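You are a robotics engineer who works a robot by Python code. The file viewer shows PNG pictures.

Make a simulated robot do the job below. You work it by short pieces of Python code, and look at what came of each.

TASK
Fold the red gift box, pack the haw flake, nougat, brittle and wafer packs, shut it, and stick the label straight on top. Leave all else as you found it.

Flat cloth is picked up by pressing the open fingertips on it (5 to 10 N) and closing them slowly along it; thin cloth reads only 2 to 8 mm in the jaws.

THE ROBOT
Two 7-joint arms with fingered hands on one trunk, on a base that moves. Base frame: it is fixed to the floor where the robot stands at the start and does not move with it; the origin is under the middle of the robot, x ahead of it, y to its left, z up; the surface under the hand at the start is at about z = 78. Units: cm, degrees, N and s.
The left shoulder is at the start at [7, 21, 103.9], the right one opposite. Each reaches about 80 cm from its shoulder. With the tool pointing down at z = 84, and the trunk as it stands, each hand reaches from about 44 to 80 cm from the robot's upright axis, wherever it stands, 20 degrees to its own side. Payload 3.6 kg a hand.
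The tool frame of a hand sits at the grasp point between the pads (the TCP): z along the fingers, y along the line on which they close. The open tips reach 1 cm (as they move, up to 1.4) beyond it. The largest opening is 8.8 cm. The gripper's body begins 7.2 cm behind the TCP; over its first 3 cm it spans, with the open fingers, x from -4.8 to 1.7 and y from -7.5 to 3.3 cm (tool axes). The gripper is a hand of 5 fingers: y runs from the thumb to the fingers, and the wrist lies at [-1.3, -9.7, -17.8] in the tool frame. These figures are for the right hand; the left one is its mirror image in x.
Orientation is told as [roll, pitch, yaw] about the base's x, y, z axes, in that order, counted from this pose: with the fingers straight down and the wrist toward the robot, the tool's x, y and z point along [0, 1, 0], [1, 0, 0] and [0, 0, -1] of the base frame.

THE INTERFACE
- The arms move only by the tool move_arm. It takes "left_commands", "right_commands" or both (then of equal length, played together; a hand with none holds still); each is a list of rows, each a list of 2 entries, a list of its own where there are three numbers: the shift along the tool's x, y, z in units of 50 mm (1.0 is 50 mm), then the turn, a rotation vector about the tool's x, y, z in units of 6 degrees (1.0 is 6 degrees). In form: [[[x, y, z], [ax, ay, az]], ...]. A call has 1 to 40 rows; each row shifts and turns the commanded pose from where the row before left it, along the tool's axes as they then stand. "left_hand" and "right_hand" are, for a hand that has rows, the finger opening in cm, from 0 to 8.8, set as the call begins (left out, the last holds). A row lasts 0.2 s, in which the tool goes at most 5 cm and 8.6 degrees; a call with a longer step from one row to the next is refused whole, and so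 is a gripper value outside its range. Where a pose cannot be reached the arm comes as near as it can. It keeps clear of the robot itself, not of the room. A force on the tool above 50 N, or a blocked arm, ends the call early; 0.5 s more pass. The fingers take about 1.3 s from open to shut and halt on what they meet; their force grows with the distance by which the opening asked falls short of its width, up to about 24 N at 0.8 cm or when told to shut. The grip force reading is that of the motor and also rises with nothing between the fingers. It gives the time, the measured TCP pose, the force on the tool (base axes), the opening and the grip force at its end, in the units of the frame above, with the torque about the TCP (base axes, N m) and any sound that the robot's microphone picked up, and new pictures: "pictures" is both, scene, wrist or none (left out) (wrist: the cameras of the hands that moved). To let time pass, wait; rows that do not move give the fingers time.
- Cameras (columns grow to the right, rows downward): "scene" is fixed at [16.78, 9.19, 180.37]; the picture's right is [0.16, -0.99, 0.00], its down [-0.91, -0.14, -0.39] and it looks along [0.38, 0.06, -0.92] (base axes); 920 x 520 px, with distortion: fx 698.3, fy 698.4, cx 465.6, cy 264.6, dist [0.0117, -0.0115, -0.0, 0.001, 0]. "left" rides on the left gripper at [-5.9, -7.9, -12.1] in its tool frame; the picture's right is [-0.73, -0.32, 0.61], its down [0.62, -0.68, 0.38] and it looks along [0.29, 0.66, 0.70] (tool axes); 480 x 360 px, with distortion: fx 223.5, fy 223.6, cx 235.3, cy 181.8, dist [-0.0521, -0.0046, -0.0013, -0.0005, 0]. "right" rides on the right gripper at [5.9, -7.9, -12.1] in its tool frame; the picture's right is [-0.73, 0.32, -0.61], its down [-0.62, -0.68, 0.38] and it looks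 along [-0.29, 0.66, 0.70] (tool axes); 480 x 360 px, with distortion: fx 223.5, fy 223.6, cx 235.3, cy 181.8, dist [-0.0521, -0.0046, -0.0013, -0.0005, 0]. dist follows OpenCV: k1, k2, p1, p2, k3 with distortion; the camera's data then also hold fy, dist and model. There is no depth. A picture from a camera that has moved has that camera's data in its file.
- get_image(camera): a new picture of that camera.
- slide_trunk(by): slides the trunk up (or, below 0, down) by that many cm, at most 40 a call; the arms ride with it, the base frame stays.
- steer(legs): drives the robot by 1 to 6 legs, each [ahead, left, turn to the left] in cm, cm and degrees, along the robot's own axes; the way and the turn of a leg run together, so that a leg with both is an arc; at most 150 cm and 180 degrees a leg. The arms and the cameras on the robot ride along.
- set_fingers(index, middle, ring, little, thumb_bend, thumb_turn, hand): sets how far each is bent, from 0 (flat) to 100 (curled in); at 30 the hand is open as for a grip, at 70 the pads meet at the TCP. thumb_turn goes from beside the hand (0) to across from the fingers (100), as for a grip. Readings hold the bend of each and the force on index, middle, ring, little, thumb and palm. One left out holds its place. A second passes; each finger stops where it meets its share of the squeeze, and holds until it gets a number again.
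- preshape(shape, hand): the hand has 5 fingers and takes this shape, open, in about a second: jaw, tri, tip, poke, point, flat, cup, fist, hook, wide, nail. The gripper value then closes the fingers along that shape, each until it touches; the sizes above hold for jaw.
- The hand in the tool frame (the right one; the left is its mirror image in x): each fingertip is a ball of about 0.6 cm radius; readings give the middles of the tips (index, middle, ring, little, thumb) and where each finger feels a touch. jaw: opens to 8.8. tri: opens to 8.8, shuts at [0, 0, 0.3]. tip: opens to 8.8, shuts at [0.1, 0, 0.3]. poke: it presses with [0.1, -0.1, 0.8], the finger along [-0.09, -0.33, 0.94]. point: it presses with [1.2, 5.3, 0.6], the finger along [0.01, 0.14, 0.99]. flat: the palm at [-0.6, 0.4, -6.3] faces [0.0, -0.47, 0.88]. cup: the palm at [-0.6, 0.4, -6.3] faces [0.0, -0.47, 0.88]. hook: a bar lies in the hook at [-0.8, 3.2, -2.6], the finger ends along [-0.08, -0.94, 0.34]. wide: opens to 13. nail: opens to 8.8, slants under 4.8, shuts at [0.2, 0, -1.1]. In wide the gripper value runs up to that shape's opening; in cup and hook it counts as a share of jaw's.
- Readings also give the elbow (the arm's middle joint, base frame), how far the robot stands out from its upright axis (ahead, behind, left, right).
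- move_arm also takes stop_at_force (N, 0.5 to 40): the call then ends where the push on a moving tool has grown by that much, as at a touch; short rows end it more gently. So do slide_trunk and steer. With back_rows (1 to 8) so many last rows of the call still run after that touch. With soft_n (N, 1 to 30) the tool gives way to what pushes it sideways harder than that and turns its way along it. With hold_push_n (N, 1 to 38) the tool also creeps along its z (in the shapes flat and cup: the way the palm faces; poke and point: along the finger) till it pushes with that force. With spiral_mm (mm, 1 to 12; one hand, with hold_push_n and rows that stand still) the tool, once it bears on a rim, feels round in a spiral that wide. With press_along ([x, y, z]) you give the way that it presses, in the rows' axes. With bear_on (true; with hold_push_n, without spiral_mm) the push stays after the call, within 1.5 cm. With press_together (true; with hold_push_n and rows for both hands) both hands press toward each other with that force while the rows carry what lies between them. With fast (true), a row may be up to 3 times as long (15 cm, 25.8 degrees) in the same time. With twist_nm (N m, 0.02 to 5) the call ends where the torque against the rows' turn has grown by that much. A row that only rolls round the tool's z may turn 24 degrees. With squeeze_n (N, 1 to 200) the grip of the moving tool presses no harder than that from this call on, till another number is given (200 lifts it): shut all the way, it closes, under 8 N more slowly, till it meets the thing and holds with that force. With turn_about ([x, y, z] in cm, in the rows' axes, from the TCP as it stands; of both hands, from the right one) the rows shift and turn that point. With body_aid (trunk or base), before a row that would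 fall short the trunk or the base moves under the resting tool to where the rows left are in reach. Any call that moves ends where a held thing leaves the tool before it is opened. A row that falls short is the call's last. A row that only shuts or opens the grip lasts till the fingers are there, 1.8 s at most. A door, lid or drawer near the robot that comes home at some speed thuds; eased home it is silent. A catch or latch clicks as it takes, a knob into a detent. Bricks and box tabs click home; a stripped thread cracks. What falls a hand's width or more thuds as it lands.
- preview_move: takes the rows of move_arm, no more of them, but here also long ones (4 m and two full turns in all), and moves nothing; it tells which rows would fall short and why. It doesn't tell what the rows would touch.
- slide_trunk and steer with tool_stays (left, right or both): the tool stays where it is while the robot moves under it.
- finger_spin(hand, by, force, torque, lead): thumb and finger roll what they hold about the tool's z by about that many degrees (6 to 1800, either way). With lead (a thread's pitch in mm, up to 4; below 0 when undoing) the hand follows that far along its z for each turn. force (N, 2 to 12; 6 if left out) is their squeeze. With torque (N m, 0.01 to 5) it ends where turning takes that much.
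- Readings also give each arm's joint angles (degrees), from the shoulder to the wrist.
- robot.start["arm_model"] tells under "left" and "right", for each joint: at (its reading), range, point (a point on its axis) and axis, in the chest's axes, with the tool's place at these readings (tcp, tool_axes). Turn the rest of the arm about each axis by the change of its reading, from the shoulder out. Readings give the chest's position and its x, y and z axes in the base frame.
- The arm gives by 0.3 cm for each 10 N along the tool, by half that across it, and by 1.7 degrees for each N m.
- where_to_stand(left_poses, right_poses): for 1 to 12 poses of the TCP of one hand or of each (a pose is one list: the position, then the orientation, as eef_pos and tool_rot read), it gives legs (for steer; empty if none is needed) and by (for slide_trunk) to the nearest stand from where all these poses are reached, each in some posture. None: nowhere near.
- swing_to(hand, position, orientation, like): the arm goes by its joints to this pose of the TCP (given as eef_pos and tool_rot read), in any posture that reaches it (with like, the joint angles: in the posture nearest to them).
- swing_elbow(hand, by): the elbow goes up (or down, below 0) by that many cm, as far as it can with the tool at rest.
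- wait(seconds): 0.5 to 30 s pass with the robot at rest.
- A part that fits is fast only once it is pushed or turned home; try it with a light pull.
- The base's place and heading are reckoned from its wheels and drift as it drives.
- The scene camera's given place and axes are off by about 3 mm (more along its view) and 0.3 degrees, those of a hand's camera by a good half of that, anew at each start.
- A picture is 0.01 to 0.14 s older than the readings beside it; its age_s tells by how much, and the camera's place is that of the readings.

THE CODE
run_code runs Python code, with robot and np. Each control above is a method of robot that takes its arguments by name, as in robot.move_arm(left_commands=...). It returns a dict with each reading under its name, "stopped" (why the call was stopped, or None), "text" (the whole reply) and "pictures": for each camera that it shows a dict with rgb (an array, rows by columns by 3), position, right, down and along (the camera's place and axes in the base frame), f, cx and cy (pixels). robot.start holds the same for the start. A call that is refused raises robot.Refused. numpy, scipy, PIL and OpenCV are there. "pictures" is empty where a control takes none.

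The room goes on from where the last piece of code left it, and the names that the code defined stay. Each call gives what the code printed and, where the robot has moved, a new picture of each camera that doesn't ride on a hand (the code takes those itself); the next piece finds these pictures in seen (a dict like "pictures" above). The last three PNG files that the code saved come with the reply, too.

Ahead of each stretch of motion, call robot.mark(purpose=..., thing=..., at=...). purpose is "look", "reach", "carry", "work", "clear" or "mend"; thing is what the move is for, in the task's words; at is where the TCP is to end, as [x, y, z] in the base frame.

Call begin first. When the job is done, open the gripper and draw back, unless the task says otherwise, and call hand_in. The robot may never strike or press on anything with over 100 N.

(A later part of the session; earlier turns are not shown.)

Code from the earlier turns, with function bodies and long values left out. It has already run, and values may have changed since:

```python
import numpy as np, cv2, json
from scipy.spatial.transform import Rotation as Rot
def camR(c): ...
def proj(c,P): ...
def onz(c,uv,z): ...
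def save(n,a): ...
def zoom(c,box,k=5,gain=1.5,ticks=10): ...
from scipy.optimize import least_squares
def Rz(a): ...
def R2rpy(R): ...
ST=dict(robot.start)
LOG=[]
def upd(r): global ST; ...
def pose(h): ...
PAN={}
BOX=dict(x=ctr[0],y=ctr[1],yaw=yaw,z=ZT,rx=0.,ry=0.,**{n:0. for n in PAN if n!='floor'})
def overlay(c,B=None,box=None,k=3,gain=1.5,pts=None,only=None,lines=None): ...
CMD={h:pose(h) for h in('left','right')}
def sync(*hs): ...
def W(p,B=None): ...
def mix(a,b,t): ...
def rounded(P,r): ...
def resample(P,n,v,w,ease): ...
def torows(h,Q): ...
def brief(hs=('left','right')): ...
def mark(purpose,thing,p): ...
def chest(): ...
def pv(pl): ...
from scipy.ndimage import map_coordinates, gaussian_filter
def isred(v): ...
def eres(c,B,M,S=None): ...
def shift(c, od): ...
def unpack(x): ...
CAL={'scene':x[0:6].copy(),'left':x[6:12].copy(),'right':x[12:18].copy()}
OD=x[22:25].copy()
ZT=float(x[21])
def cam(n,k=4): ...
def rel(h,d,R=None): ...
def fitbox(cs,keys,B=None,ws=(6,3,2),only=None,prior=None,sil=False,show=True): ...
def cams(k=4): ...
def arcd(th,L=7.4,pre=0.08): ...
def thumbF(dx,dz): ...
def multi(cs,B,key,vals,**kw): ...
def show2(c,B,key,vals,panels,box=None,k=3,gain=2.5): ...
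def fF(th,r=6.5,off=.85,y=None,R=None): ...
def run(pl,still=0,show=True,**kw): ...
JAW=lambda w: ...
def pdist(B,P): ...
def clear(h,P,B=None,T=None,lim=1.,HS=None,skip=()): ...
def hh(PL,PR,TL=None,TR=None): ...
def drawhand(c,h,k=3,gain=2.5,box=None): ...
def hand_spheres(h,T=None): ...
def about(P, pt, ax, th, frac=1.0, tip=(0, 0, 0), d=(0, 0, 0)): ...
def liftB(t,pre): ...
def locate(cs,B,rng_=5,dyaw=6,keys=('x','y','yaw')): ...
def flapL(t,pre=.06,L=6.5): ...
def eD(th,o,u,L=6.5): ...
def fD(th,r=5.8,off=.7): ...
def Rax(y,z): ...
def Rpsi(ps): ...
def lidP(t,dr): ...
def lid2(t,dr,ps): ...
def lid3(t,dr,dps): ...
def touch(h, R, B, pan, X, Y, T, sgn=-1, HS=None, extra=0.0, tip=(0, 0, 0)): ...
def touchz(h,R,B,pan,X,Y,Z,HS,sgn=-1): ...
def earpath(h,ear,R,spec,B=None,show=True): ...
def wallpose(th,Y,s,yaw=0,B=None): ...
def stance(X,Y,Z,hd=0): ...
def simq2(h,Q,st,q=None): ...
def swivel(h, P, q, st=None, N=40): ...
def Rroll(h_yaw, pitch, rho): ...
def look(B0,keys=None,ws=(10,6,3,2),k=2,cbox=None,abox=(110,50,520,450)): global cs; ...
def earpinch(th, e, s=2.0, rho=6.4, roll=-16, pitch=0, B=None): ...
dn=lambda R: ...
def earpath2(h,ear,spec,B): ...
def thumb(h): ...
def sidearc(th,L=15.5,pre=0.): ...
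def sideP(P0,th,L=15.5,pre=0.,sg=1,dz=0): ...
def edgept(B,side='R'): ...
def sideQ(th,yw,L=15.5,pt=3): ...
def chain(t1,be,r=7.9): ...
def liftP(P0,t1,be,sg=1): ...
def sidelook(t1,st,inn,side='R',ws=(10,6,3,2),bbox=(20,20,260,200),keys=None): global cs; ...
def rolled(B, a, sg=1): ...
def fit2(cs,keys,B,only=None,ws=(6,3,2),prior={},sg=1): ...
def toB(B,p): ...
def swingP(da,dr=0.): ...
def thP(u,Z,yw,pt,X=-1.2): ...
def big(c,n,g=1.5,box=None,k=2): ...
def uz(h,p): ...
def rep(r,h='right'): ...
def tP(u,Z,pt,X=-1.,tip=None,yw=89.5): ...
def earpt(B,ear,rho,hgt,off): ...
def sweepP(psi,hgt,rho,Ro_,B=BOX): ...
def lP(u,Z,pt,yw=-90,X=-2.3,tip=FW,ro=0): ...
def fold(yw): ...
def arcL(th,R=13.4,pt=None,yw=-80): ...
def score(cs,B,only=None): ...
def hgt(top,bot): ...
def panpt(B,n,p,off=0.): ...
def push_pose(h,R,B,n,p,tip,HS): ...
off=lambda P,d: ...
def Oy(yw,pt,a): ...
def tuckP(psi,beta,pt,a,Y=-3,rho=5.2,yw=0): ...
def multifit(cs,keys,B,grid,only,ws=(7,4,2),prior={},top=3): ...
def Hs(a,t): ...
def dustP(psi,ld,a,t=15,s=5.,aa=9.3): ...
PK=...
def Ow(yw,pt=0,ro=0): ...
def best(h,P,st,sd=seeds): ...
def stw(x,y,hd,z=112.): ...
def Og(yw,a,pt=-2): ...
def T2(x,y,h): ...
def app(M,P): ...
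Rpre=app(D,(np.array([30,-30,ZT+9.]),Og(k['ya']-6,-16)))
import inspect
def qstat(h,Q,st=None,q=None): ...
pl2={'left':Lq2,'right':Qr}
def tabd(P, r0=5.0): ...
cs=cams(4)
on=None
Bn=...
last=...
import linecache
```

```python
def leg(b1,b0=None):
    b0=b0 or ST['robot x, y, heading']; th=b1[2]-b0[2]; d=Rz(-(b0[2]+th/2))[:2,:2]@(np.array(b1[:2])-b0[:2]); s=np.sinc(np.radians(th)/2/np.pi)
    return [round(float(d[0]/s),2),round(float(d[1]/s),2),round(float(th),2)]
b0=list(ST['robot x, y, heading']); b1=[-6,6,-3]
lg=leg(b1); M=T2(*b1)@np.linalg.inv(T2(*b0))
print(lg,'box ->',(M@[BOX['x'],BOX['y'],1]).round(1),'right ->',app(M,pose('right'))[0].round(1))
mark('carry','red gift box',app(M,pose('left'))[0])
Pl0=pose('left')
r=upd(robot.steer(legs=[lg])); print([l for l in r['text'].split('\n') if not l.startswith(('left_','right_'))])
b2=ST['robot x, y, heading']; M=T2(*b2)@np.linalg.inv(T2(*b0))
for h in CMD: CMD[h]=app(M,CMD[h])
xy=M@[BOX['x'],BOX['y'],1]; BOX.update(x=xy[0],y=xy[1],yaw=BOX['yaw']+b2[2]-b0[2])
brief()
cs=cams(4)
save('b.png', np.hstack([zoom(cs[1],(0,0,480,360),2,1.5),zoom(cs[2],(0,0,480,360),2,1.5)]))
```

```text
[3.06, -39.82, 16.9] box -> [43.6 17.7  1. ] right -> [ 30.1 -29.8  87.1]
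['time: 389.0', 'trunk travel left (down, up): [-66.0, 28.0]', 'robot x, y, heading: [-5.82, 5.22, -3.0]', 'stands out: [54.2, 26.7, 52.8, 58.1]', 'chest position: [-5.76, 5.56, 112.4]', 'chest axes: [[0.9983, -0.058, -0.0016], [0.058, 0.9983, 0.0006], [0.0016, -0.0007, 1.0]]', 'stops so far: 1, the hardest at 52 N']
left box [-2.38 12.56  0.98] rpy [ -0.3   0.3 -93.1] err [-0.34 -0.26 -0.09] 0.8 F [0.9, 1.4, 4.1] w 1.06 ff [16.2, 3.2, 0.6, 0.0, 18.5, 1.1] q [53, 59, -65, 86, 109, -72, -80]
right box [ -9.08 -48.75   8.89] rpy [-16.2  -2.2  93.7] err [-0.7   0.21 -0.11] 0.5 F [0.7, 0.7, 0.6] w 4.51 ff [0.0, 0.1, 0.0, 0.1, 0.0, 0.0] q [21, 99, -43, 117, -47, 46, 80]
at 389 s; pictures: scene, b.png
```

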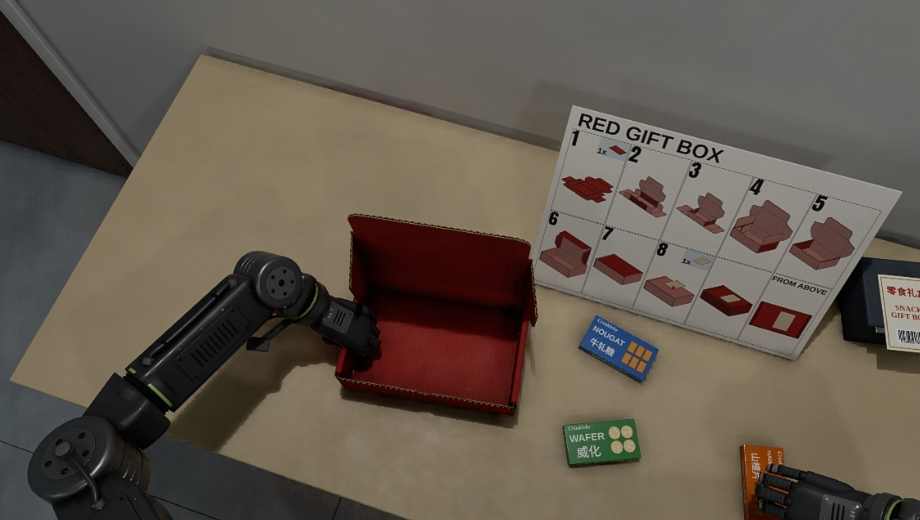

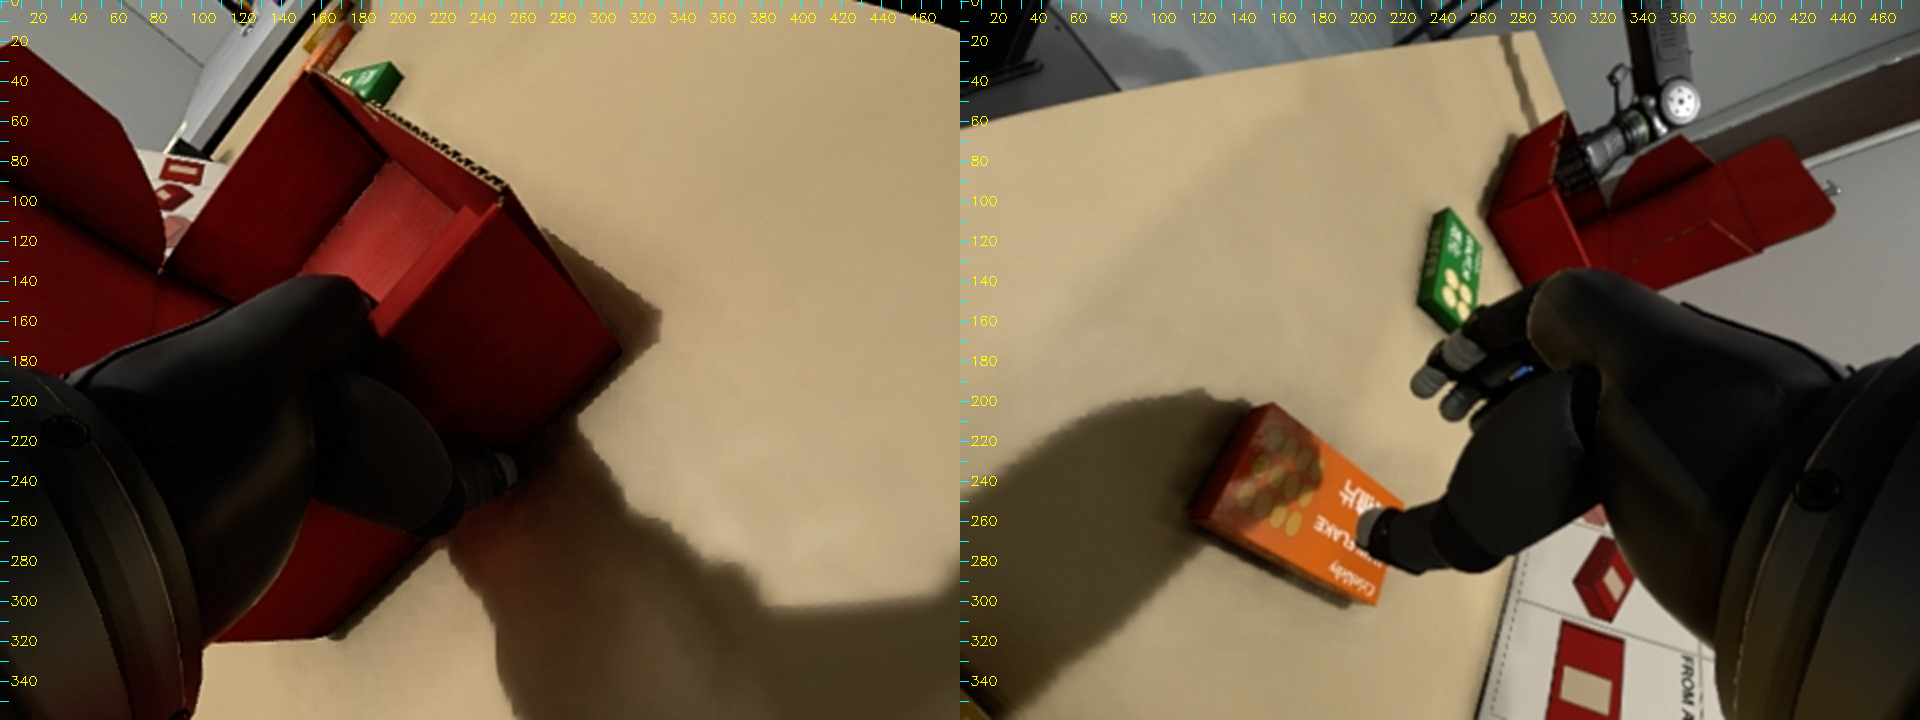

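```python
g=robot.get_image(camera='right'); print([k for k in g if k!='pictures'])
print(g['text'])
```

```text
['stopped', 'text', 'taken']
taken
at 389 s; pictures: none, as the robot has not moved
```

```python
cs=cams(6)
def tcp_from_cam(h,c):
    raw=robot.get_image(camera=h)['pictures'][h]; s=-1 if h=='left' else 1
    Rt=np.array([[-.73,.32*s,-.61*s],[-.62*s,-.68,.38],[-.29*s,.66,.70]]); Rt=Rot.from_matrix(Rt).as_matrix()
    R=camR(raw).T@Rt; return np.array(raw['position'])-R@np.array([5.9*s,-7.9,-12.1]),R
for h,c in(('left',cs[1]),('right',cs[2])): p,R=tcp_from_cam(h,c); print(h,p.round(2),R2rpy(R).round(1),pose(h)[0],R2rpy(pose(h)[1]).round(1))
ks=['x','y','yaw','lid','back','dustR','dustL','front']; pr={'x':2,'y':2,'yaw':5,'dustR':4,'lid':4,'dustL':3,'front':2}
Bs=multifit([cs[0]],ks,BOX,{'yaw':[-6,-2,2],'y':[BOX['y']-1,BOX['y']+.5]},None,prior=pr,top=2)
Bh=multifit(cs[1:],ks,{**Bs},{'y':[Bs['y']-.6,Bs['y'],Bs['y']+.6]},None,prior=pr,top=2)
def cub(k,P=None):
    P=P or PK[k]; R=Rz(P['ya']); c=np.array([*P['c'],ZT]); w,l,h=P['W']/2,P['L']/2,P['h']
    q=lambda z:np.array([c+R@[a*w,b*l,z] for a,b in((1,1),(1,-1),(-1,-1),(-1,1))])
    return [q(h),q(0)]
ln=[p for k in PK for p in cub(k)]
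save('a.png',overlay(cs[0],Bs,(320,190,920,520),3,lines=ln))
save('b.png',overlay(cs[2],Bh,(80,30,480,330),4,lines=ln))
save('c.png',overlay(cs[1],Bh,(0,0,400,340),3,lines=ln))
```

```text
left [42.71 29.76 79.08] [ -0.1   0.2 -99.4] [42.76 29.66 79.18] [ -0.3   0.3 -99.3]
right [ 29.37 -30.7   87.12] [-16.2  -2.1  87.6] [ 29.48 -30.57  87.09] [-16.2  -2.2  87.5]
102 {'x': 44.82, 'y': 17.23, 'yaw': -0.09, 'lid': 8.53, 'back': 87.66, 'dustR': 76.48, 'dustL': 95.51, 'front': 86.86}
100 {'x': 44.86, 'y': 17.24, 'yaw': -0.44, 'lid': 9.57, 'back': 86.98, 'dustR': 76.46, 'dustL': 95.24, 'front': 85.89}
143 {'x': 44.65, 'y': 17.1, 'yaw': -0.3, 'lid': 5.37, 'back': 89.99, 'dustR': 76.36, 'dustL': 100.96, 'front': 89.85}
142 {'x': 44.89, 'y': 17.38, 'yaw': -0.9, 'lid': 3.05, 'back': 91.62, 'dustR': 75.66, 'dustL': 98.73, 'front': 88.3}
at 389 s; pictures: a.png, b.png, c.png
```

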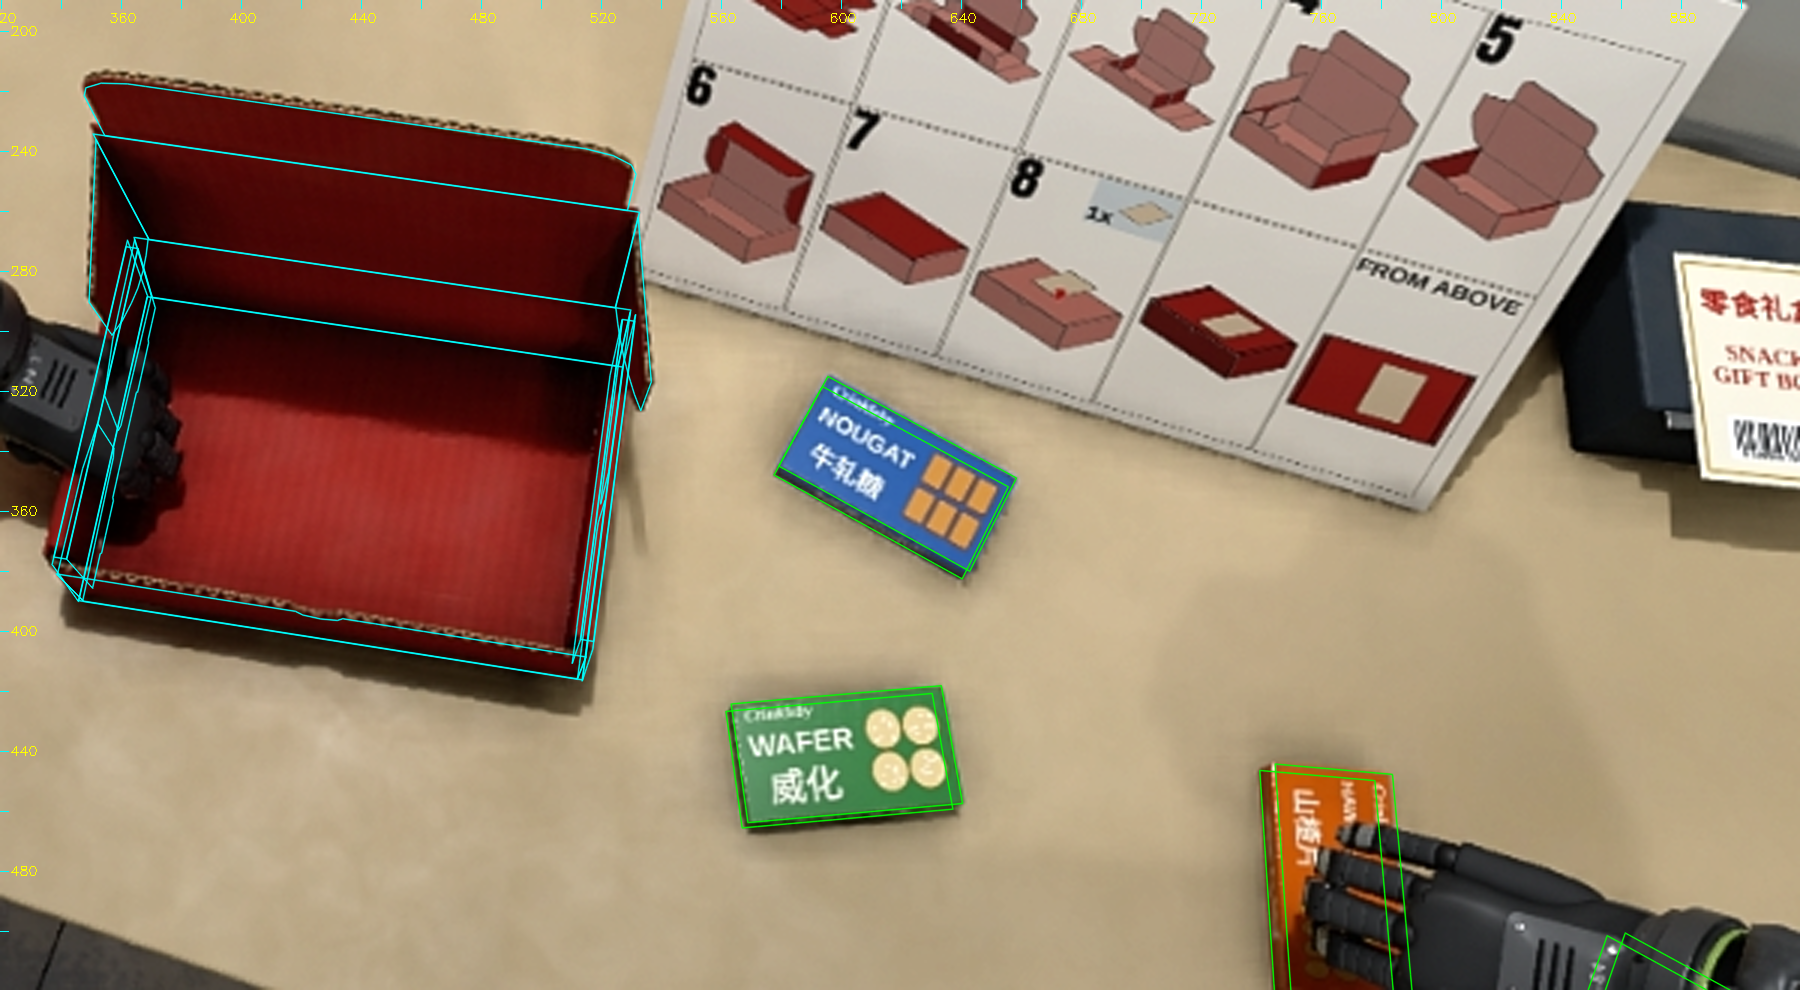

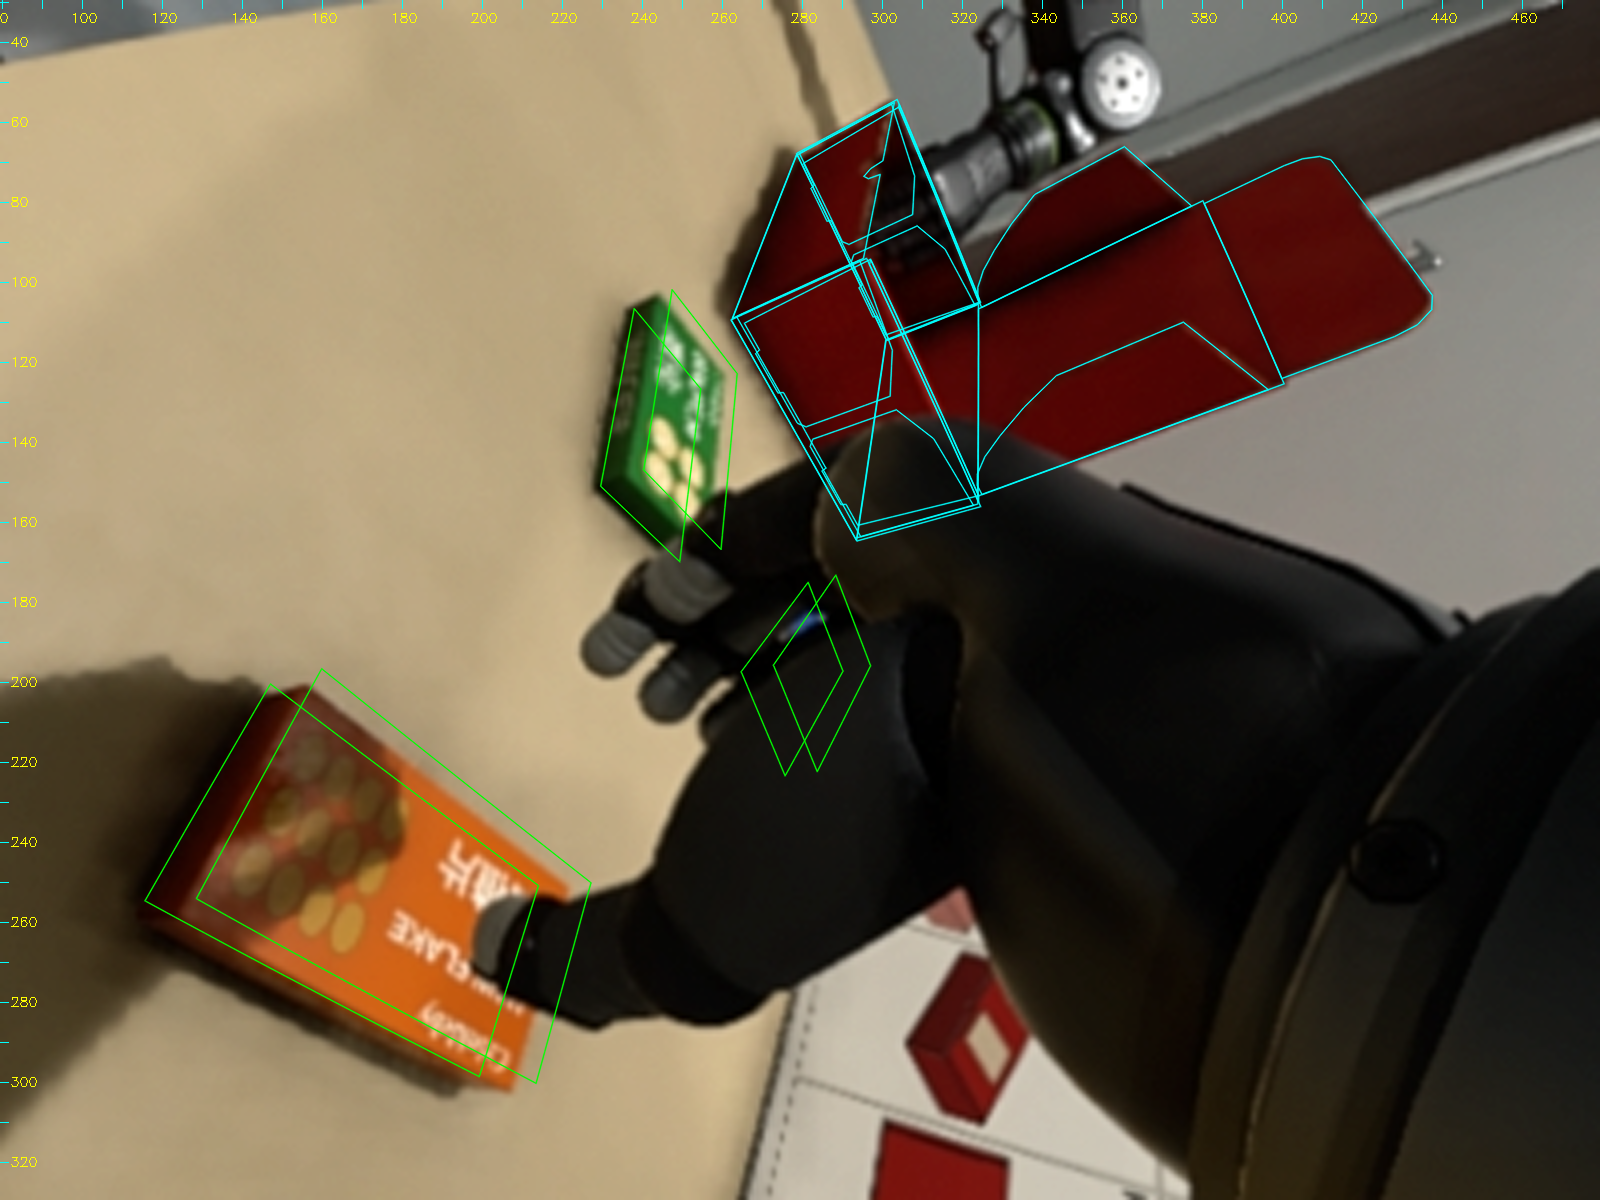

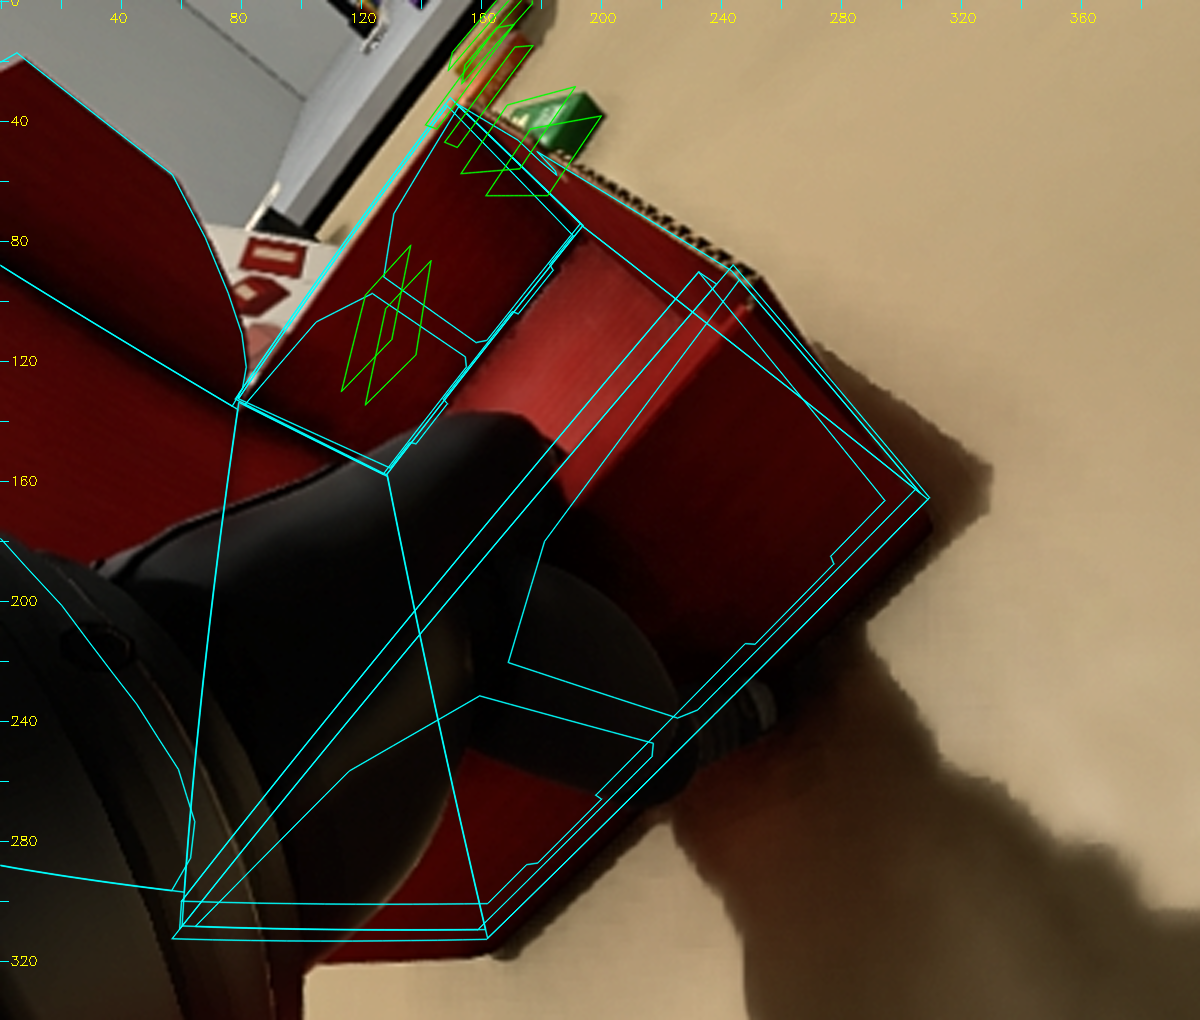

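```python
def cubfit(cs,P,keys=('x','y','ya'),ws=(6,3,2),z0=None,sat=True,show=True):
    # fit a pack's silhouette to colour edges
    P=dict(P); x=np.array([P['c'][0],P['c'][1],P['ya'],P['h'],P['L'],P['W']],float); x0=x.copy(); names=['x','y','ya','h','L','W']; idx=[names.index(k) for k in keys]; z0=ZT if z0 is None else z0
    def corners(x):
        R=Rz(x[2]); return np.array([[x[0],x[1],z0]+R@[a*x[5]/2,b*x[4]/2,z*x[3]] for z in(0,1) for a,b in((1,1),(1,-1),(-1,-1),(-1,1))])
    from scipy.spatial import ConvexHull
    for w in ws:
        Ms=[]
        for c in cs:
            C=corners(x); uv=proj(c,C)
            if (uv<-3e3).any(): Ms.append([]); continue
            hv=ConvexHull(uv).vertices; cen=uv.mean(0); im=c['rgb'].astype(float); H,Wd=im.shape[:2]; m=[]
            for i,j in zip(hv,np.roll(hv,-1)):
                L=np.linalg.norm(uv[i]-uv[j])
                for t in np.linspace(.12,.88,max(2,int(L/4))):
                    q=proj(c,C[i]+(C[j]-C[i])*t)[0]; tv=(uv[j]-uv[i])/L; nv=np.array([tv[1],-tv[0]]); nv*=np.sign(nv@(q-cen))
                    if not(w+5<q[0]<Wd-w-5 and w+5<q[1]<H-w-5): continue
                    s=np.arange(-w-3,w+3.01,.25); pp=q+nv*s[:,None]; v=np.stack([map_coordinates(im[...,k],[pp[:,1],pp[:,0]],order=1) for k in range(3)],-1)
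                    ch=v/(v.sum(1,keepdims=True)+1e-6); g=np.linalg.norm(v[4:]-v[:-4],axis=1)/(v[4:].sum(1)+v[:-4].sum(1)+30)*2; ss=s[2:-2]; g=g*(np.abs(ss)<=w); k=np.argmax(g*np.exp(-.5*(ss/(1.2*w))**2))
                    o=v[min(len(v)-1,k+12)]; n_=v[max(0,k-8)]
                    if g[k]<.08 or not(o[0]>o[1]>o[2] and .72<o[1]/o[0]<.97 and .35<o[2]/o[0]<.85 and o[0]>45): continue
                    if n_.max()<70 and n_.max()-n_.min()<9 and sat: continue
                    a=slice(max(0,k-3),k+4); ww=np.maximum(g[a]-.5*g[k],0); m.append((i,j,t,q+nv*(ww*ss[a]).sum()/ww.sum(),nv))
            Ms.append(m)
        def f(d):
            y=x.copy(); y[idx]=d; C=corners(y); r=np.array([(proj(c,C[i]+(C[j]-C[i])*t)[0]-q)@nv for c,m in zip(cs,Ms) for i,j,t,q,nv in m])/.6
            return np.r_[np.sign(r)*np.sqrt(2*np.log1p(r*r/2)),(d-x0[idx])/np.array([3,3,10,.3,.3,.3])[idx]]
        s=least_squares(f,x[idx]); x[idx]=s.x
    if show: print(dict(zip(names,x.round(2))),[len(m) for m in Ms],round(float(np.median(np.abs(s.fun)))*.6,2))
    return {'c':(x[0],x[1]),'ya':x[2],'h':x[3],'L':x[4],'W':x[5]}
o={}
for k in('haw flake','wafer'):
    P0=dict(PK[k]); P0['c']=(P0['c'][0]-.3,P0['c'][1]-.5); o[k]=cubfit([cs[2]],P0); print(PK[k])
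o2=cubfit([cs[2]],o['haw flake'],keys=('x','y','ya','h','L','W'),ws=(2,2))
for k in('wafer','nougat'): cubfit([cs[0]],PK[k],keys=('x','y','ya','L','W'),ws=(3,2))
save('b.png',overlay(cs[2],None,(80,80,300,320),5,lines=[p for k in o for p in cub(k,o[k])]))
```

```text
{'x': np.float64(31.8), 'y': np.float64(-31.48), 'ya': np.float64(93.39), 'h': np.float64(2.0), 'L': np.float64(10.3), 'W': np.float64(5.4)} [52] 0.54
{'c': (32.5, -30.7), 'ya': 93.9, 'h': 2.0, 'L': 10.3, 'W': 5.4}
{'x': np.float64(34.46), 'y': np.float64(-8.31), 'ya': np.float64(14.27), 'h': np.float64(2.0), 'L': np.float64(10.05), 'W': np.float64(5.45)} [31] 0.52
{'c': (34.84, -7.82), 'ya': 13.8, 'h': 2.0, 'L': 10.05, 'W': 5.45}
{'x': np.float64(31.63), 'y': np.float64(-31.47), 'ya': np.float64(93.73), 'h': np.float64(2.17), 'L': np.float64(10.21), 'W': np.float64(5.53)} [52] 0.15
{'x': np.float64(34.7), 'y': np.float64(-7.94), 'ya': np.float64(13.77), 'h': np.float64(2.0), 'L': np.float64(9.99), 'W': np.float64(5.77)} [57] 0.19
{'x': np.float64(48.98), 'y': np.float64(-9.35), 'ya': np.float64(-22.44), 'h': np.float64(1.6), 'L': np.float64(10.46), 'W': np.float64(5.54)} [47] 0.11
at 389 s; pictures: b.png
```

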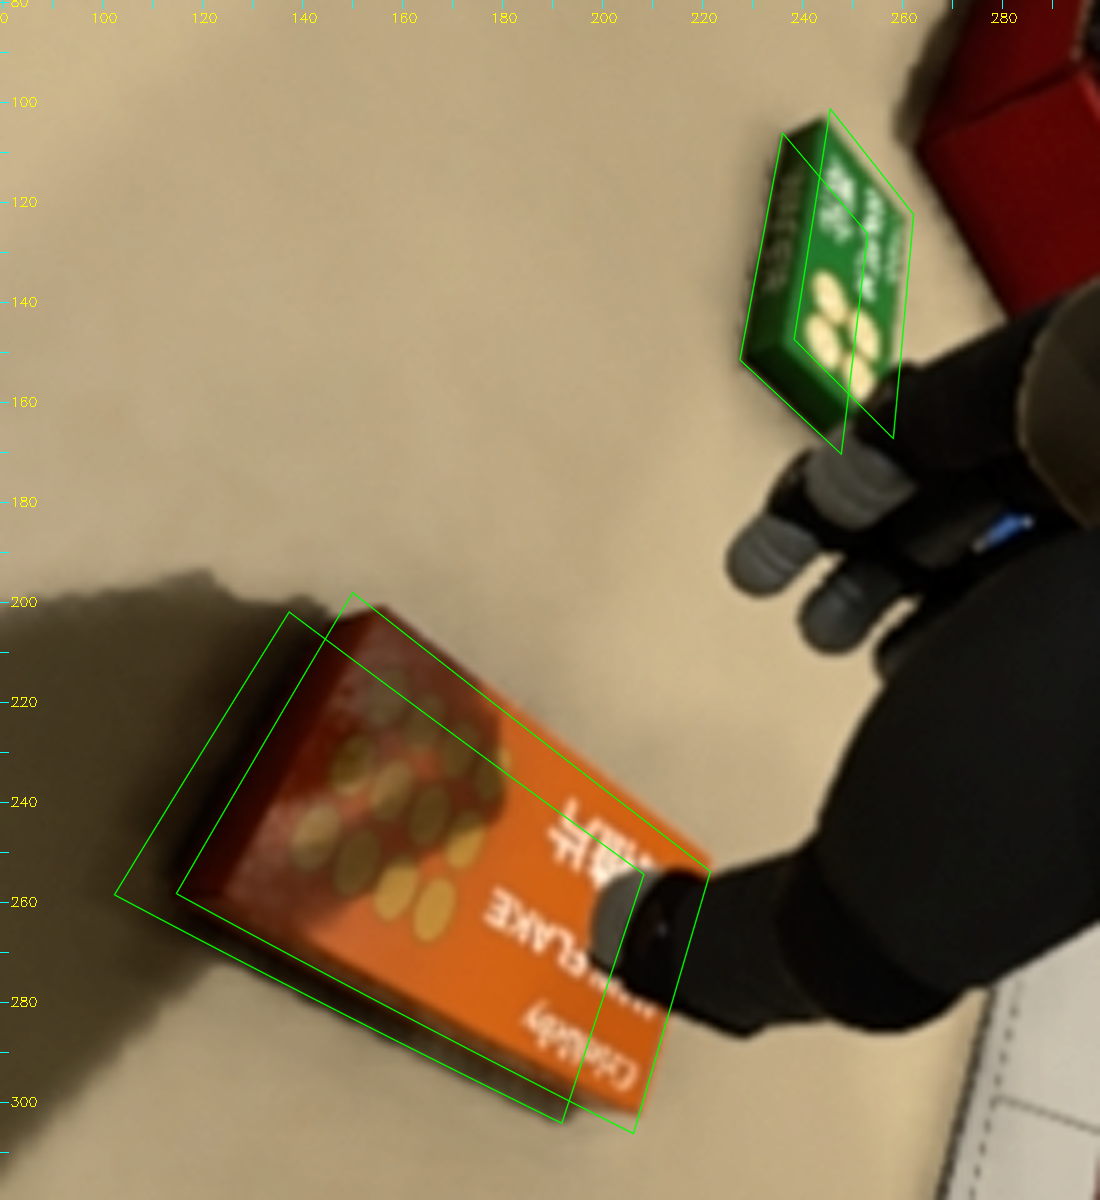

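```python
def quad(c,uv,z):
    P=onz(c,np.array(uv,float),z); e=np.roll(P,-1,0)-P
    print('centre',P.mean(0).round(2),'sides',np.linalg.norm(e,axis=1).round(2),'dirs',np.degrees(np.arctan2(e[:,1],e[:,0])).round(1)); return P
for hh in(1.8,2.0): quad(cs[2],[(156,200.5),(221.5,251.3),(207.5,302),(123.5,260)],ZT+hh)
P=onz(cs[2],np.array([(244,103.3),(260.5,123),(238,148.5)]),ZT+2); print(P.round(2)); print(cub('wafer')[0].round(2))
print(onz(cs[0],np.array([(744,444.5),(783,447.5)]),ZT+2).round(2)); print(cub('haw flake')[0].round(2))
print(onz(cs[2],np.array([(156,200.5),(221.5,251.3),(207.5,302),(123.5,260)]),ZT+2).round(2))
```

```text
centre [ 32.2  -31.14  80.  ] sides [9.71 5.31 9.78 5.46] dirs [   3.8  -85.2 -175.3   94.1]
centre [ 32.06 -31.23  80.2 ] sides [9.59 5.24 9.67 5.39] dirs [   3.8  -85.2 -175.3   94.1]
[[ 30.49  -5.    80.2 ]
 [ 35.5   -3.51  80.2 ]
 [ 33.08 -14.08  80.2 ]]
[[ 36.29  -2.29  80.2 ]
 [ 38.68 -12.05  80.2 ]
 [ 33.39 -13.35  80.2 ]
 [ 31.    -3.59  80.2 ]]
[[ 37.4  -27.57  80.2 ]
 [ 37.83 -32.95  80.2 ]]
[[ 27.18 -28.36  80.2 ]
 [ 37.45 -27.66  80.2 ]
 [ 37.82 -33.04  80.2 ]
 [ 27.55 -33.74  80.2 ]]
[[ 27.06 -28.89  80.2 ]
 [ 36.64 -28.26  80.2 ]
 [ 37.08 -33.49  80.2 ]
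 [ 27.45 -34.27  80.2 ]]
at 389 s; pictures: none, as the robot has not moved
```

```python
z=ZT+1.6
a=onz(cs[0],np.array([(744,444.5),(783,447.5)]),z); b=onz(cs[2],np.array([(221.5,251.3),(207.5,302)]),z); print((b-a).round(2))
quad(cs[2],[(156,200.5),(221.5,251.3),(207.5,302),(123.5,260)],z)
PK['wafer']['h']=1.6; PK['haw flake']['h']=1.6
w_=cubfit([cs[0]],PK['wafer'],keys=('x','y','ya','L','W'),ws=(3,2))
print((onz(cs[2],np.array([(244,103.3),(260.5,123),(238,148.5)]),z)-cub('wafer',w_)[0][[3,0,2]]).round(2))
save('a.png',overlay(cs[0],None,(540,300,680,480),6,lines=cub('wafer',w_)+cub('nougat')))
```

```text
[[-0.45 -0.3   0.  ]
 [-0.43 -0.25  0.  ]]
centre [ 32.35 -31.05  79.8 ] sides [9.83 5.37 9.9  5.52] dirs [   3.8  -85.2 -175.3   94.1]
{'x': np.float64(34.74), 'y': np.float64(-7.99), 'ya': np.float64(13.71), 'h': np.float64(1.6), 'L': np.float64(10.08), 'W': np.float64(5.83)} [57] 0.2
[[ 0.03 -0.41  0.  ]
 [-0.5  -0.27  0.  ]
 [ 0.29  0.08  0.  ]]
at 389 s; pictures: a.png
```

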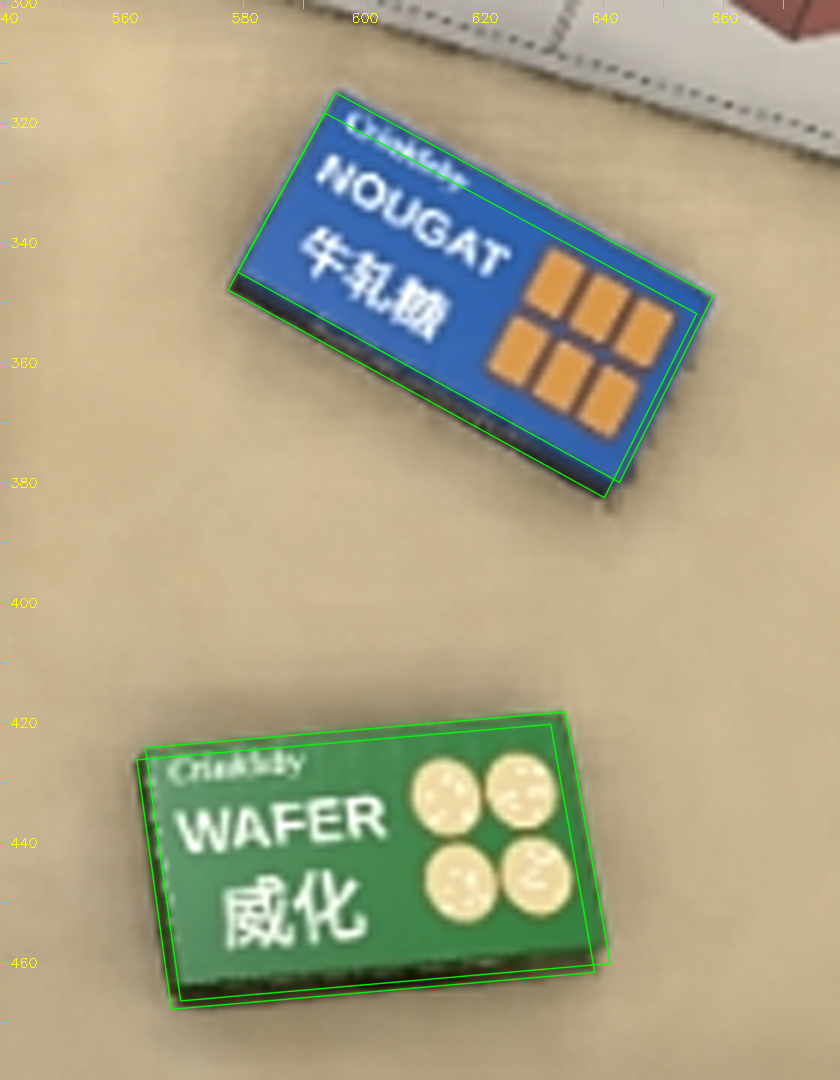

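```python
OD=OD+np.array([-.3,-.22,0])
PK['haw flake'].update(c=(32.35,-31.05),ya=94.0,L=9.9,h=1.6); PK['wafer'].update(c=(34.65,-8.15),ya=13.8,h=1.6); PK['nougat'].update(c=(48.7,-9.57),ya=-22.3); PK['brittle'].update(c=(26.3,-44.3))
BOX.update(x=44.6,y=17.1,yaw=-.3,lid=7,back=89,dustR=76.5,dustL=96,front=87)
print(PAN['dustR']['poly'].round(2),PAN['dustR']['pt'],PAN['lid']['pt'],PAN['tuck']['pt'],PAN['tuck']['poly'].round(2))
def hh(P1,T1,P2,T2_=None,h1='right',h2='left'):
    N1,C1,R1=hand_spheres(h1,T1); N2,C2,R2=hand_spheres(h2,T2_); A=C1@P1[1].T+P1[0]; B_=C2@P2[1].T+P2[0]
    d=np.linalg.norm(A[:,None]-B_[None],axis=2)-R1[:,None]-R2[None]; i,j=np.unravel_index(d.argmin(),d.shape); return round(float(d.min()),1),str(N1[i]),str(N2[j])
Lp=pose('left'); bx=ST['robot x, y, heading']
for yw,a,X,Y in[(0,16,-1,-4.7),(0,0,-1,-4.7),(0,-16,-1,4.5),(0,-8,-1,4.5),(0,0,-1,4.5),(0,16,-1,4.5),(15,-10,-1,4.5),(90,-16,-1.5,4.5),(90,-16,-1.5,2.6),(90,-16,-1.5,0),(90,-16,-1.5,-4)]:
    o=[]
    for Z in(1.3,3,6,10):
        P=(W((X,Y,Z)),Og(BOX['yaw']+yw,a)); o.append((clear('right',P,BOX,JAW(6.6),1.2,skip=('floor','base','bottom'))[:1],hh(P,JAW(6.6),Lp)))
    ms=[round(best('right',(W((X,Y,Z)),Og(BOX['yaw']+yw,a)),stw(*bx,z))[0]) for z in(112.4,122) for Z in(1.3,10)]
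    print(yw,a,X,Y,ms,o)
```

```text
[[ 15.8  -11.5    0.08]
 [ 15.9  -12.4    0.08]
 [ 16.3  -13.3    0.08]
 [ 17.2  -14.4    0.08]
 [ 18.5  -15.5    0.08]
 [ 20.3  -16.8    0.08]
 [ 22.4  -18.     0.08]
 [ 28.25 -18.     0.08]
 [ 30.5  -11.5    0.08]] [  0.    -11.5     0.085] [15.55   0.     0.085] [31.2    0.     0.085] [[ 31.2   11.     0.08]
 [ 36.    11.     0.08]
 [ 37.    10.75   0.08]
 [ 37.8   10.     0.08]
 [ 38.15   8.9    0.08]
 [ 38.15  -8.9    0.08]
 [ 37.8  -10.     0.08]
 [ 37.   -10.75   0.08]
 [ 36.   -11.     0.08]
 [ 31.2  -11.     0.08]]
0 16 -1 -4.7 [17, 18, 21, 17] [([(-0.06, 'palm', 'inR')], (13.1, 'index', 'ring')), ([(0.91, 'little', 'inR')], (12.9, 'index', 'ring')), ([], (12.9, 'index', 'ring')), ([], (13.2, 'index', 'little'))]
0 0 -1 -4.7 [13, 15, 13, 13] [([(0.3, 'thumb', 'table')], (10.0, 'cam', 'palm')), ([], (10.7, 'cam', 'palm')), ([], (12.4, 'cam', 'palm')), ([], (13.2, 'index', 'little'))]
0 -16 -1 4.5 [-4, -3, -8, -4] [([(0.31, 'thumb', 'table')], (0.7, 'palm', 'ring')), ([], (1.0, 'palm', 'palm')), ([], (2.6, 'index', 'palm')), ([], (4.1, 'index', 'palm'))]
0 -8 -1 4.5 [0, 0, 0, 0] [([(0.3, 'thumb', 'table')], (1.6, 'palm', 'ring')), ([], (2.0, 'palm', 'palm')), ([], (3.2, 'index', 'palm')), ([], (4.2, 'index', 'palm'))]
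0 0 -1 4.5 [7, 7, 6, 7] [([(0.3, 'thumb', 'table')], (2.7, 'palm', 'ring')), ([], (3.1, 'palm', 'palm')), ([], (3.8, 'index', 'little')), ([], (4.2, 'index', 'palm'))]
0 16 -1 4.5 [16, 17, 16, 16] [([(0.2, 'ring', 'table')], (4.6, 'index', 'ring')), ([], (4.3, 'index', 'ring')), ([], (4.2, 'index', 'ring')), ([], (4.2, 'index', 'palm'))]
15 -10 -1 4.5 [7, 7, 6, 7] [([(0.31, 'thumb', 'table')], (1.2, 'palm', 'ring')), ([], (1.6, 'palm', 'palm')), ([], (2.3, 'index', 'palm')), ([], (3.2, 'index', 'palm'))]
90 -16 -1.5 4.5 [24, 26, 20, 24] [([(0.31, 'thumb', 'table')], (-0.5, 'middle', 'middle')), ([], (-0.3, 'middle', 'middle')), ([], (0.0, 'middle', 'middle')), ([], (0.8, 'index', 'palm'))]
90 -16 -1.5 2.6 [28, 29, 23, 27] [([(0.31, 'thumb', 'table')], (1.4, 'middle', 'middle')), ([], (1.5, 'middle', 'middle')), ([], (1.8, 'middle', 'middle')), ([], (2.6, 'index', 'palm'))]
90 -16 -1.5 0 [32, 34, 28, 32] [([(0.31, 'thumb', 'table')], (4.0, 'middle', 'middle')), ([], (4.0, 'middle', 'middle')), ([], (4.4, 'middle', 'middle')), ([], (5.1, 'index', 'palm'))]
90 -16 -1.5 -4 [38, 34, 35, 38] [([(0.31, 'thumb', 'table')], (8.0, 'middle', 'middle')), ([(1.16, 'wrist', 'dustR')], (8.0, 'middle', 'middle')), ([], (8.4, 'middle', 'middle')), ([], (9.0, 'middle', 'palm'))]
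at 389 s; pictures: none, as the robot has not moved
```

```python
def pickP(k,a,Z=1.25,dx=.7,P=None):
    P=P or PK[k]; R=Og(P['ya'],a); u=Rz(P['ya'])@[0,1,0]
    return (np.array([*P['c'],ZT+Z])+u*dx,R)
def placeP(Y,lev,a,X=-1.,Z=1.25,dx=.7,yw=0): return (W((X,Y+dx,Z+.2+1.6*lev)),Og(BOX['yaw']+yw,a))
up=lambda P,d:(P[0]+[0,0,d],P[1])
def seq(a1,a2,z=None,show=False):
    st=stw(*bx,z) if z else chest(); q=ST['right_joint angles']; cur=pose('right'); out=[]
    for k,Y,lev,a in(('haw flake',5.,0,a1),('nougat',-5.4,0,a2),('brittle',5.,1,a1),('wafer',-5.4,1,a2)):
        G=pickP(k,a); Pp=placeP(Y,lev,a); hi=lambda P:(np.r_[P[0][:2],ZT+11.],P[1])
        for wp in([up(G,5),G],[up(G,6),hi(mix(G,Pp,.4)),hi(Pp),Pp],[hi(Pp)]):
            Q=resample(rounded([cur]+wp,3),24,4,7.5,False); o=simq2('right',Q,st,q); q=o[-1][0]; cur=wp[-1]
            out.append((k,round(min(x[2] for x in o)),round(max(x[1] for x in o),2),np.round(q).astype(int).tolist(),round(min(tabd(x[3]) for x in o),1)))
    return out
for a1,a2,z in((16,16,None),(16,16,122),(10,12,None)):
    print(a1,a2,z)
    for l in seq(a1,a2,z): print('  ',l)
```

```text
16 16 None
   ('haw flake', 6, np.float64(0.0), [90, 65, -122, 82, -42, 73, 86], np.float64(17.6))
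   ('haw flake', 0, np.float64(3.26), [75, -7, -104, 80, 34, -65, 107], np.float64(17.8))
   ('haw flake', 16, np.float64(0.0), [95, -7, -107, 87, 52, -64, 112], np.float64(18.2))
   ('nougat', 15, np.float64(0.0), [75, 40, -101, 105, 29, -63, 110], np.float64(17.6))
   ('nougat', 16, np.float64(0.0), [78, 12, -107, 99, 31, -64, 110], np.float64(17.8))
   ('nougat', 17, np.float64(0.0), [97, 11, -110, 106, 47, -63, 113], np.float64(18.2))
   ('brittle', 2, np.float64(0.0), [78, 84, -109, 74, 140, -76, -95], np.float64(17.7))
   ('brittle', 1, np.float64(0.0), [78, -7, -105, 82, 37, -65, 109], np.float64(19.4))
   ('brittle', 16, np.float64(0.0), [95, -7, -107, 87, 52, -64, 112], np.float64(19.8))
   ('wafer', 10, np.float64(0.0), [49, 59, -80, 129, 29, -51, 70], np.float64(17.6))
   ('wafer', 9, np.float64(0.0), [81, 12, -108, 100, 34, -64, 111], np.float64(19.1))
   ('wafer', 17, np.float64(0.0), [97, 11, -110, 106, 47, -63, 113], np.float64(19.8))
16 16 122
   ('haw flake', 11, np.float64(0.0), [70, 57, -113, 69, -42, 69, 77], np.float64(17.6))
   ('haw flake', 2, np.float64(0.0), [50, -9, -89, 64, 12, -60, 93], np.float64(17.8))
   ('haw flake', 14, np.float64(0.0), [74, -7, -104, 79, 34, -65, 107], np.float64(18.2))
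   ('nougat', 16, np.float64(0.0), [49, 35, -82, 92, 14, -59, 100], np.float64(17.6))
   ('nougat', 16, np.float64(0.0), [51, 11, -90, 85, 13, -60, 94], np.float64(17.8))
   ('nougat', 17, np.float64(0.0), [78, 11, -107, 98, 31, -64, 110], np.float64(18.2))
   ('brittle', 8, np.float64(0.0), [40, 73, -78, 59, 138, -73, -103], np.float64(17.6))
   ('brittle', 8, np.float64(0.0), [53, -8, -91, 68, 15, -62, 95], np.float64(19.4))
   ('brittle', 15, np.float64(0.0), [74, -7, -104, 79, 34, -65, 107], np.float64(19.8))
   ('wafer', 16, np.float64(0.0), [29, 51, -71, 115, 18, -43, 64], np.float64(17.6))
   ('wafer', 17, np.float64(0.0), [56, 11, -94, 88, 16, -61, 98], np.float64(19.1))
   ('wafer', 17, np.float64(0.0), [78, 11, -107, 98, 31, -64, 110], np.float64(19.8))
10 12 None
   ('haw flake', 9, np.float64(0.0), [86, 70, -115, 87, -47, 70, 85], np.float64(18.2))
   ('haw flake', 0, np.float64(5.4), [78, -11, -107, 76, 39, -68, 105], np.float64(18.4))
   ('haw flake', 12, np.float64(0.0), [97, -11, -109, 84, 57, -67, 108], np.float64(18.8))
   ('nougat', 14, np.float64(0.0), [80, 37, -108, 104, 32, -65, 111], np.float64(18.0))
   ('nougat', 15, np.float64(0.0), [82, 8, -111, 97, 35, -65, 111], np.float64(18.2))
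   ('nougat', 16, np.float64(0.0), [100, 8, -112, 104, 51, -64, 113], np.float64(18.6))
   ('brittle', 8, np.float64(0.0), [36, 88, -64, 80, 136, -71, -96], np.float64(18.2))
   ('brittle', 8, np.float64(0.0), [82, -11, -108, 78, 43, -68, 106], np.float64(20.0))
   ('brittle', 12, np.float64(0.0), [97, -11, -109, 84, 57, -67, 108], np.float64(20.3))
   ('wafer', 10, np.float64(0.0), [54, 57, -86, 130, 26, -55, 73], np.float64(18.0))
   ('wafer', 9, np.float64(0.0), [85, 8, -111, 99, 38, -65, 112], np.float64(19.5))
   ('wafer', 16, np.float64(0.0), [100, 8, -112, 104, 51, -64, 113], np.float64(20.2))
at 389 s; pictures: none, as the robot has not moved
```

```python
sync('right')
def seqW(items):
    out=[]
    for k,Pp,a in items:
        G=pickP(k,a); hi=lambda P:(np.r_[P[0][:2],ZT+11.],P[1])
        out+=[up(G,5),G,up(G,6),hi(mix(G,Pp,.4)),hi(Pp),Pp,hi(Pp)]
    return out
A_=[('haw flake',placeP(5,0,16),16),('nougat',placeP(-5.4,0,16),16),('brittle',placeP(5,1,16),16),('wafer',placeP(-5.4,1,16),16)]
B_=[('haw flake',(W((-1.5,2.6,1.4)),Og(90,-16)),-16),('nougat',placeP(-5.6,0,16),16),('brittle',(W((-1.5,2.6,3.)),Og(90,-16)),-16),('wafer',placeP(-5.6,1,16),16)]
for it in(A_,B_):
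    r=robot.preview_move(right_commands=torows('right',seqW(it))); print(r['text'][:900]); print('--')
```

```text
Traceback (most recent call last):
  File "code203", line 11, in <module>
    r=robot.preview_move(right_commands=torows('right',seqW(it))); print(r['text'][:900]); print('--')
Refused: row 27 goes too far
at 389 s; pictures: scene
```

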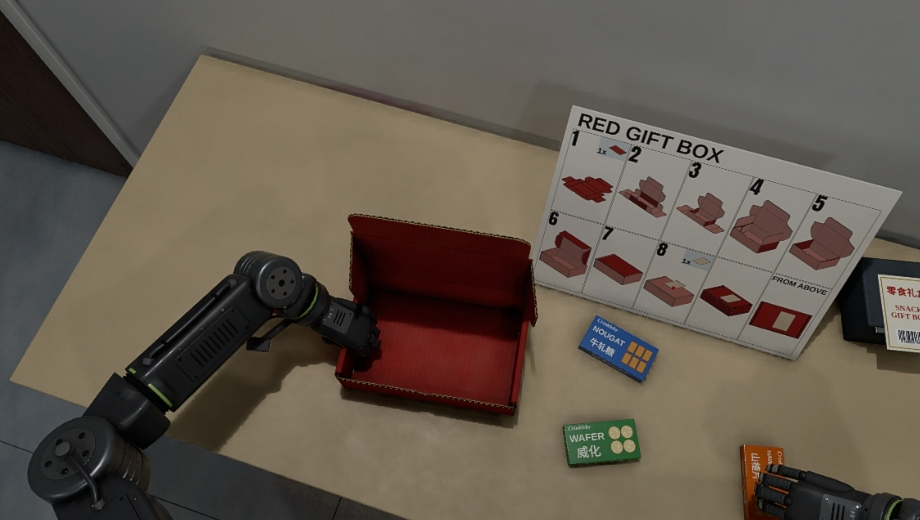

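```python
for it in(A_,B_):
    r=robot.preview_move(right_commands=torows('right',seqW(it)[:23])); print(r['text'][:1200]); print('--')
```

```text
right hand would fall short: row 5, 6, 7, 17 (row 5: joint 3, 7 at its end (1 is at the shoulder); short by 27.0 cm and 46.0 degrees; another posture of the arm reaches the last pose; with body_aid the robot looks for a place from which the rows are in reach)
right fingertips at the last pose, as now bent (base frame): [[37.1, -6.2, 79.3], [37.4, -7.6, 79.0], [37.8, -9.0, 78.9], [38.4, -10.4, 79.5], [31.7, -8.2, 79.1]]
--
every row is in reach
right fingertips at the last pose, as now bent (base frame): [[37.1, -6.2, 79.3], [37.4, -7.6, 79.0], [37.8, -9.0, 78.9], [38.4, -10.4, 79.5], [31.6, -8.2, 79.1]]
--
at 389 s; pictures: scene
```

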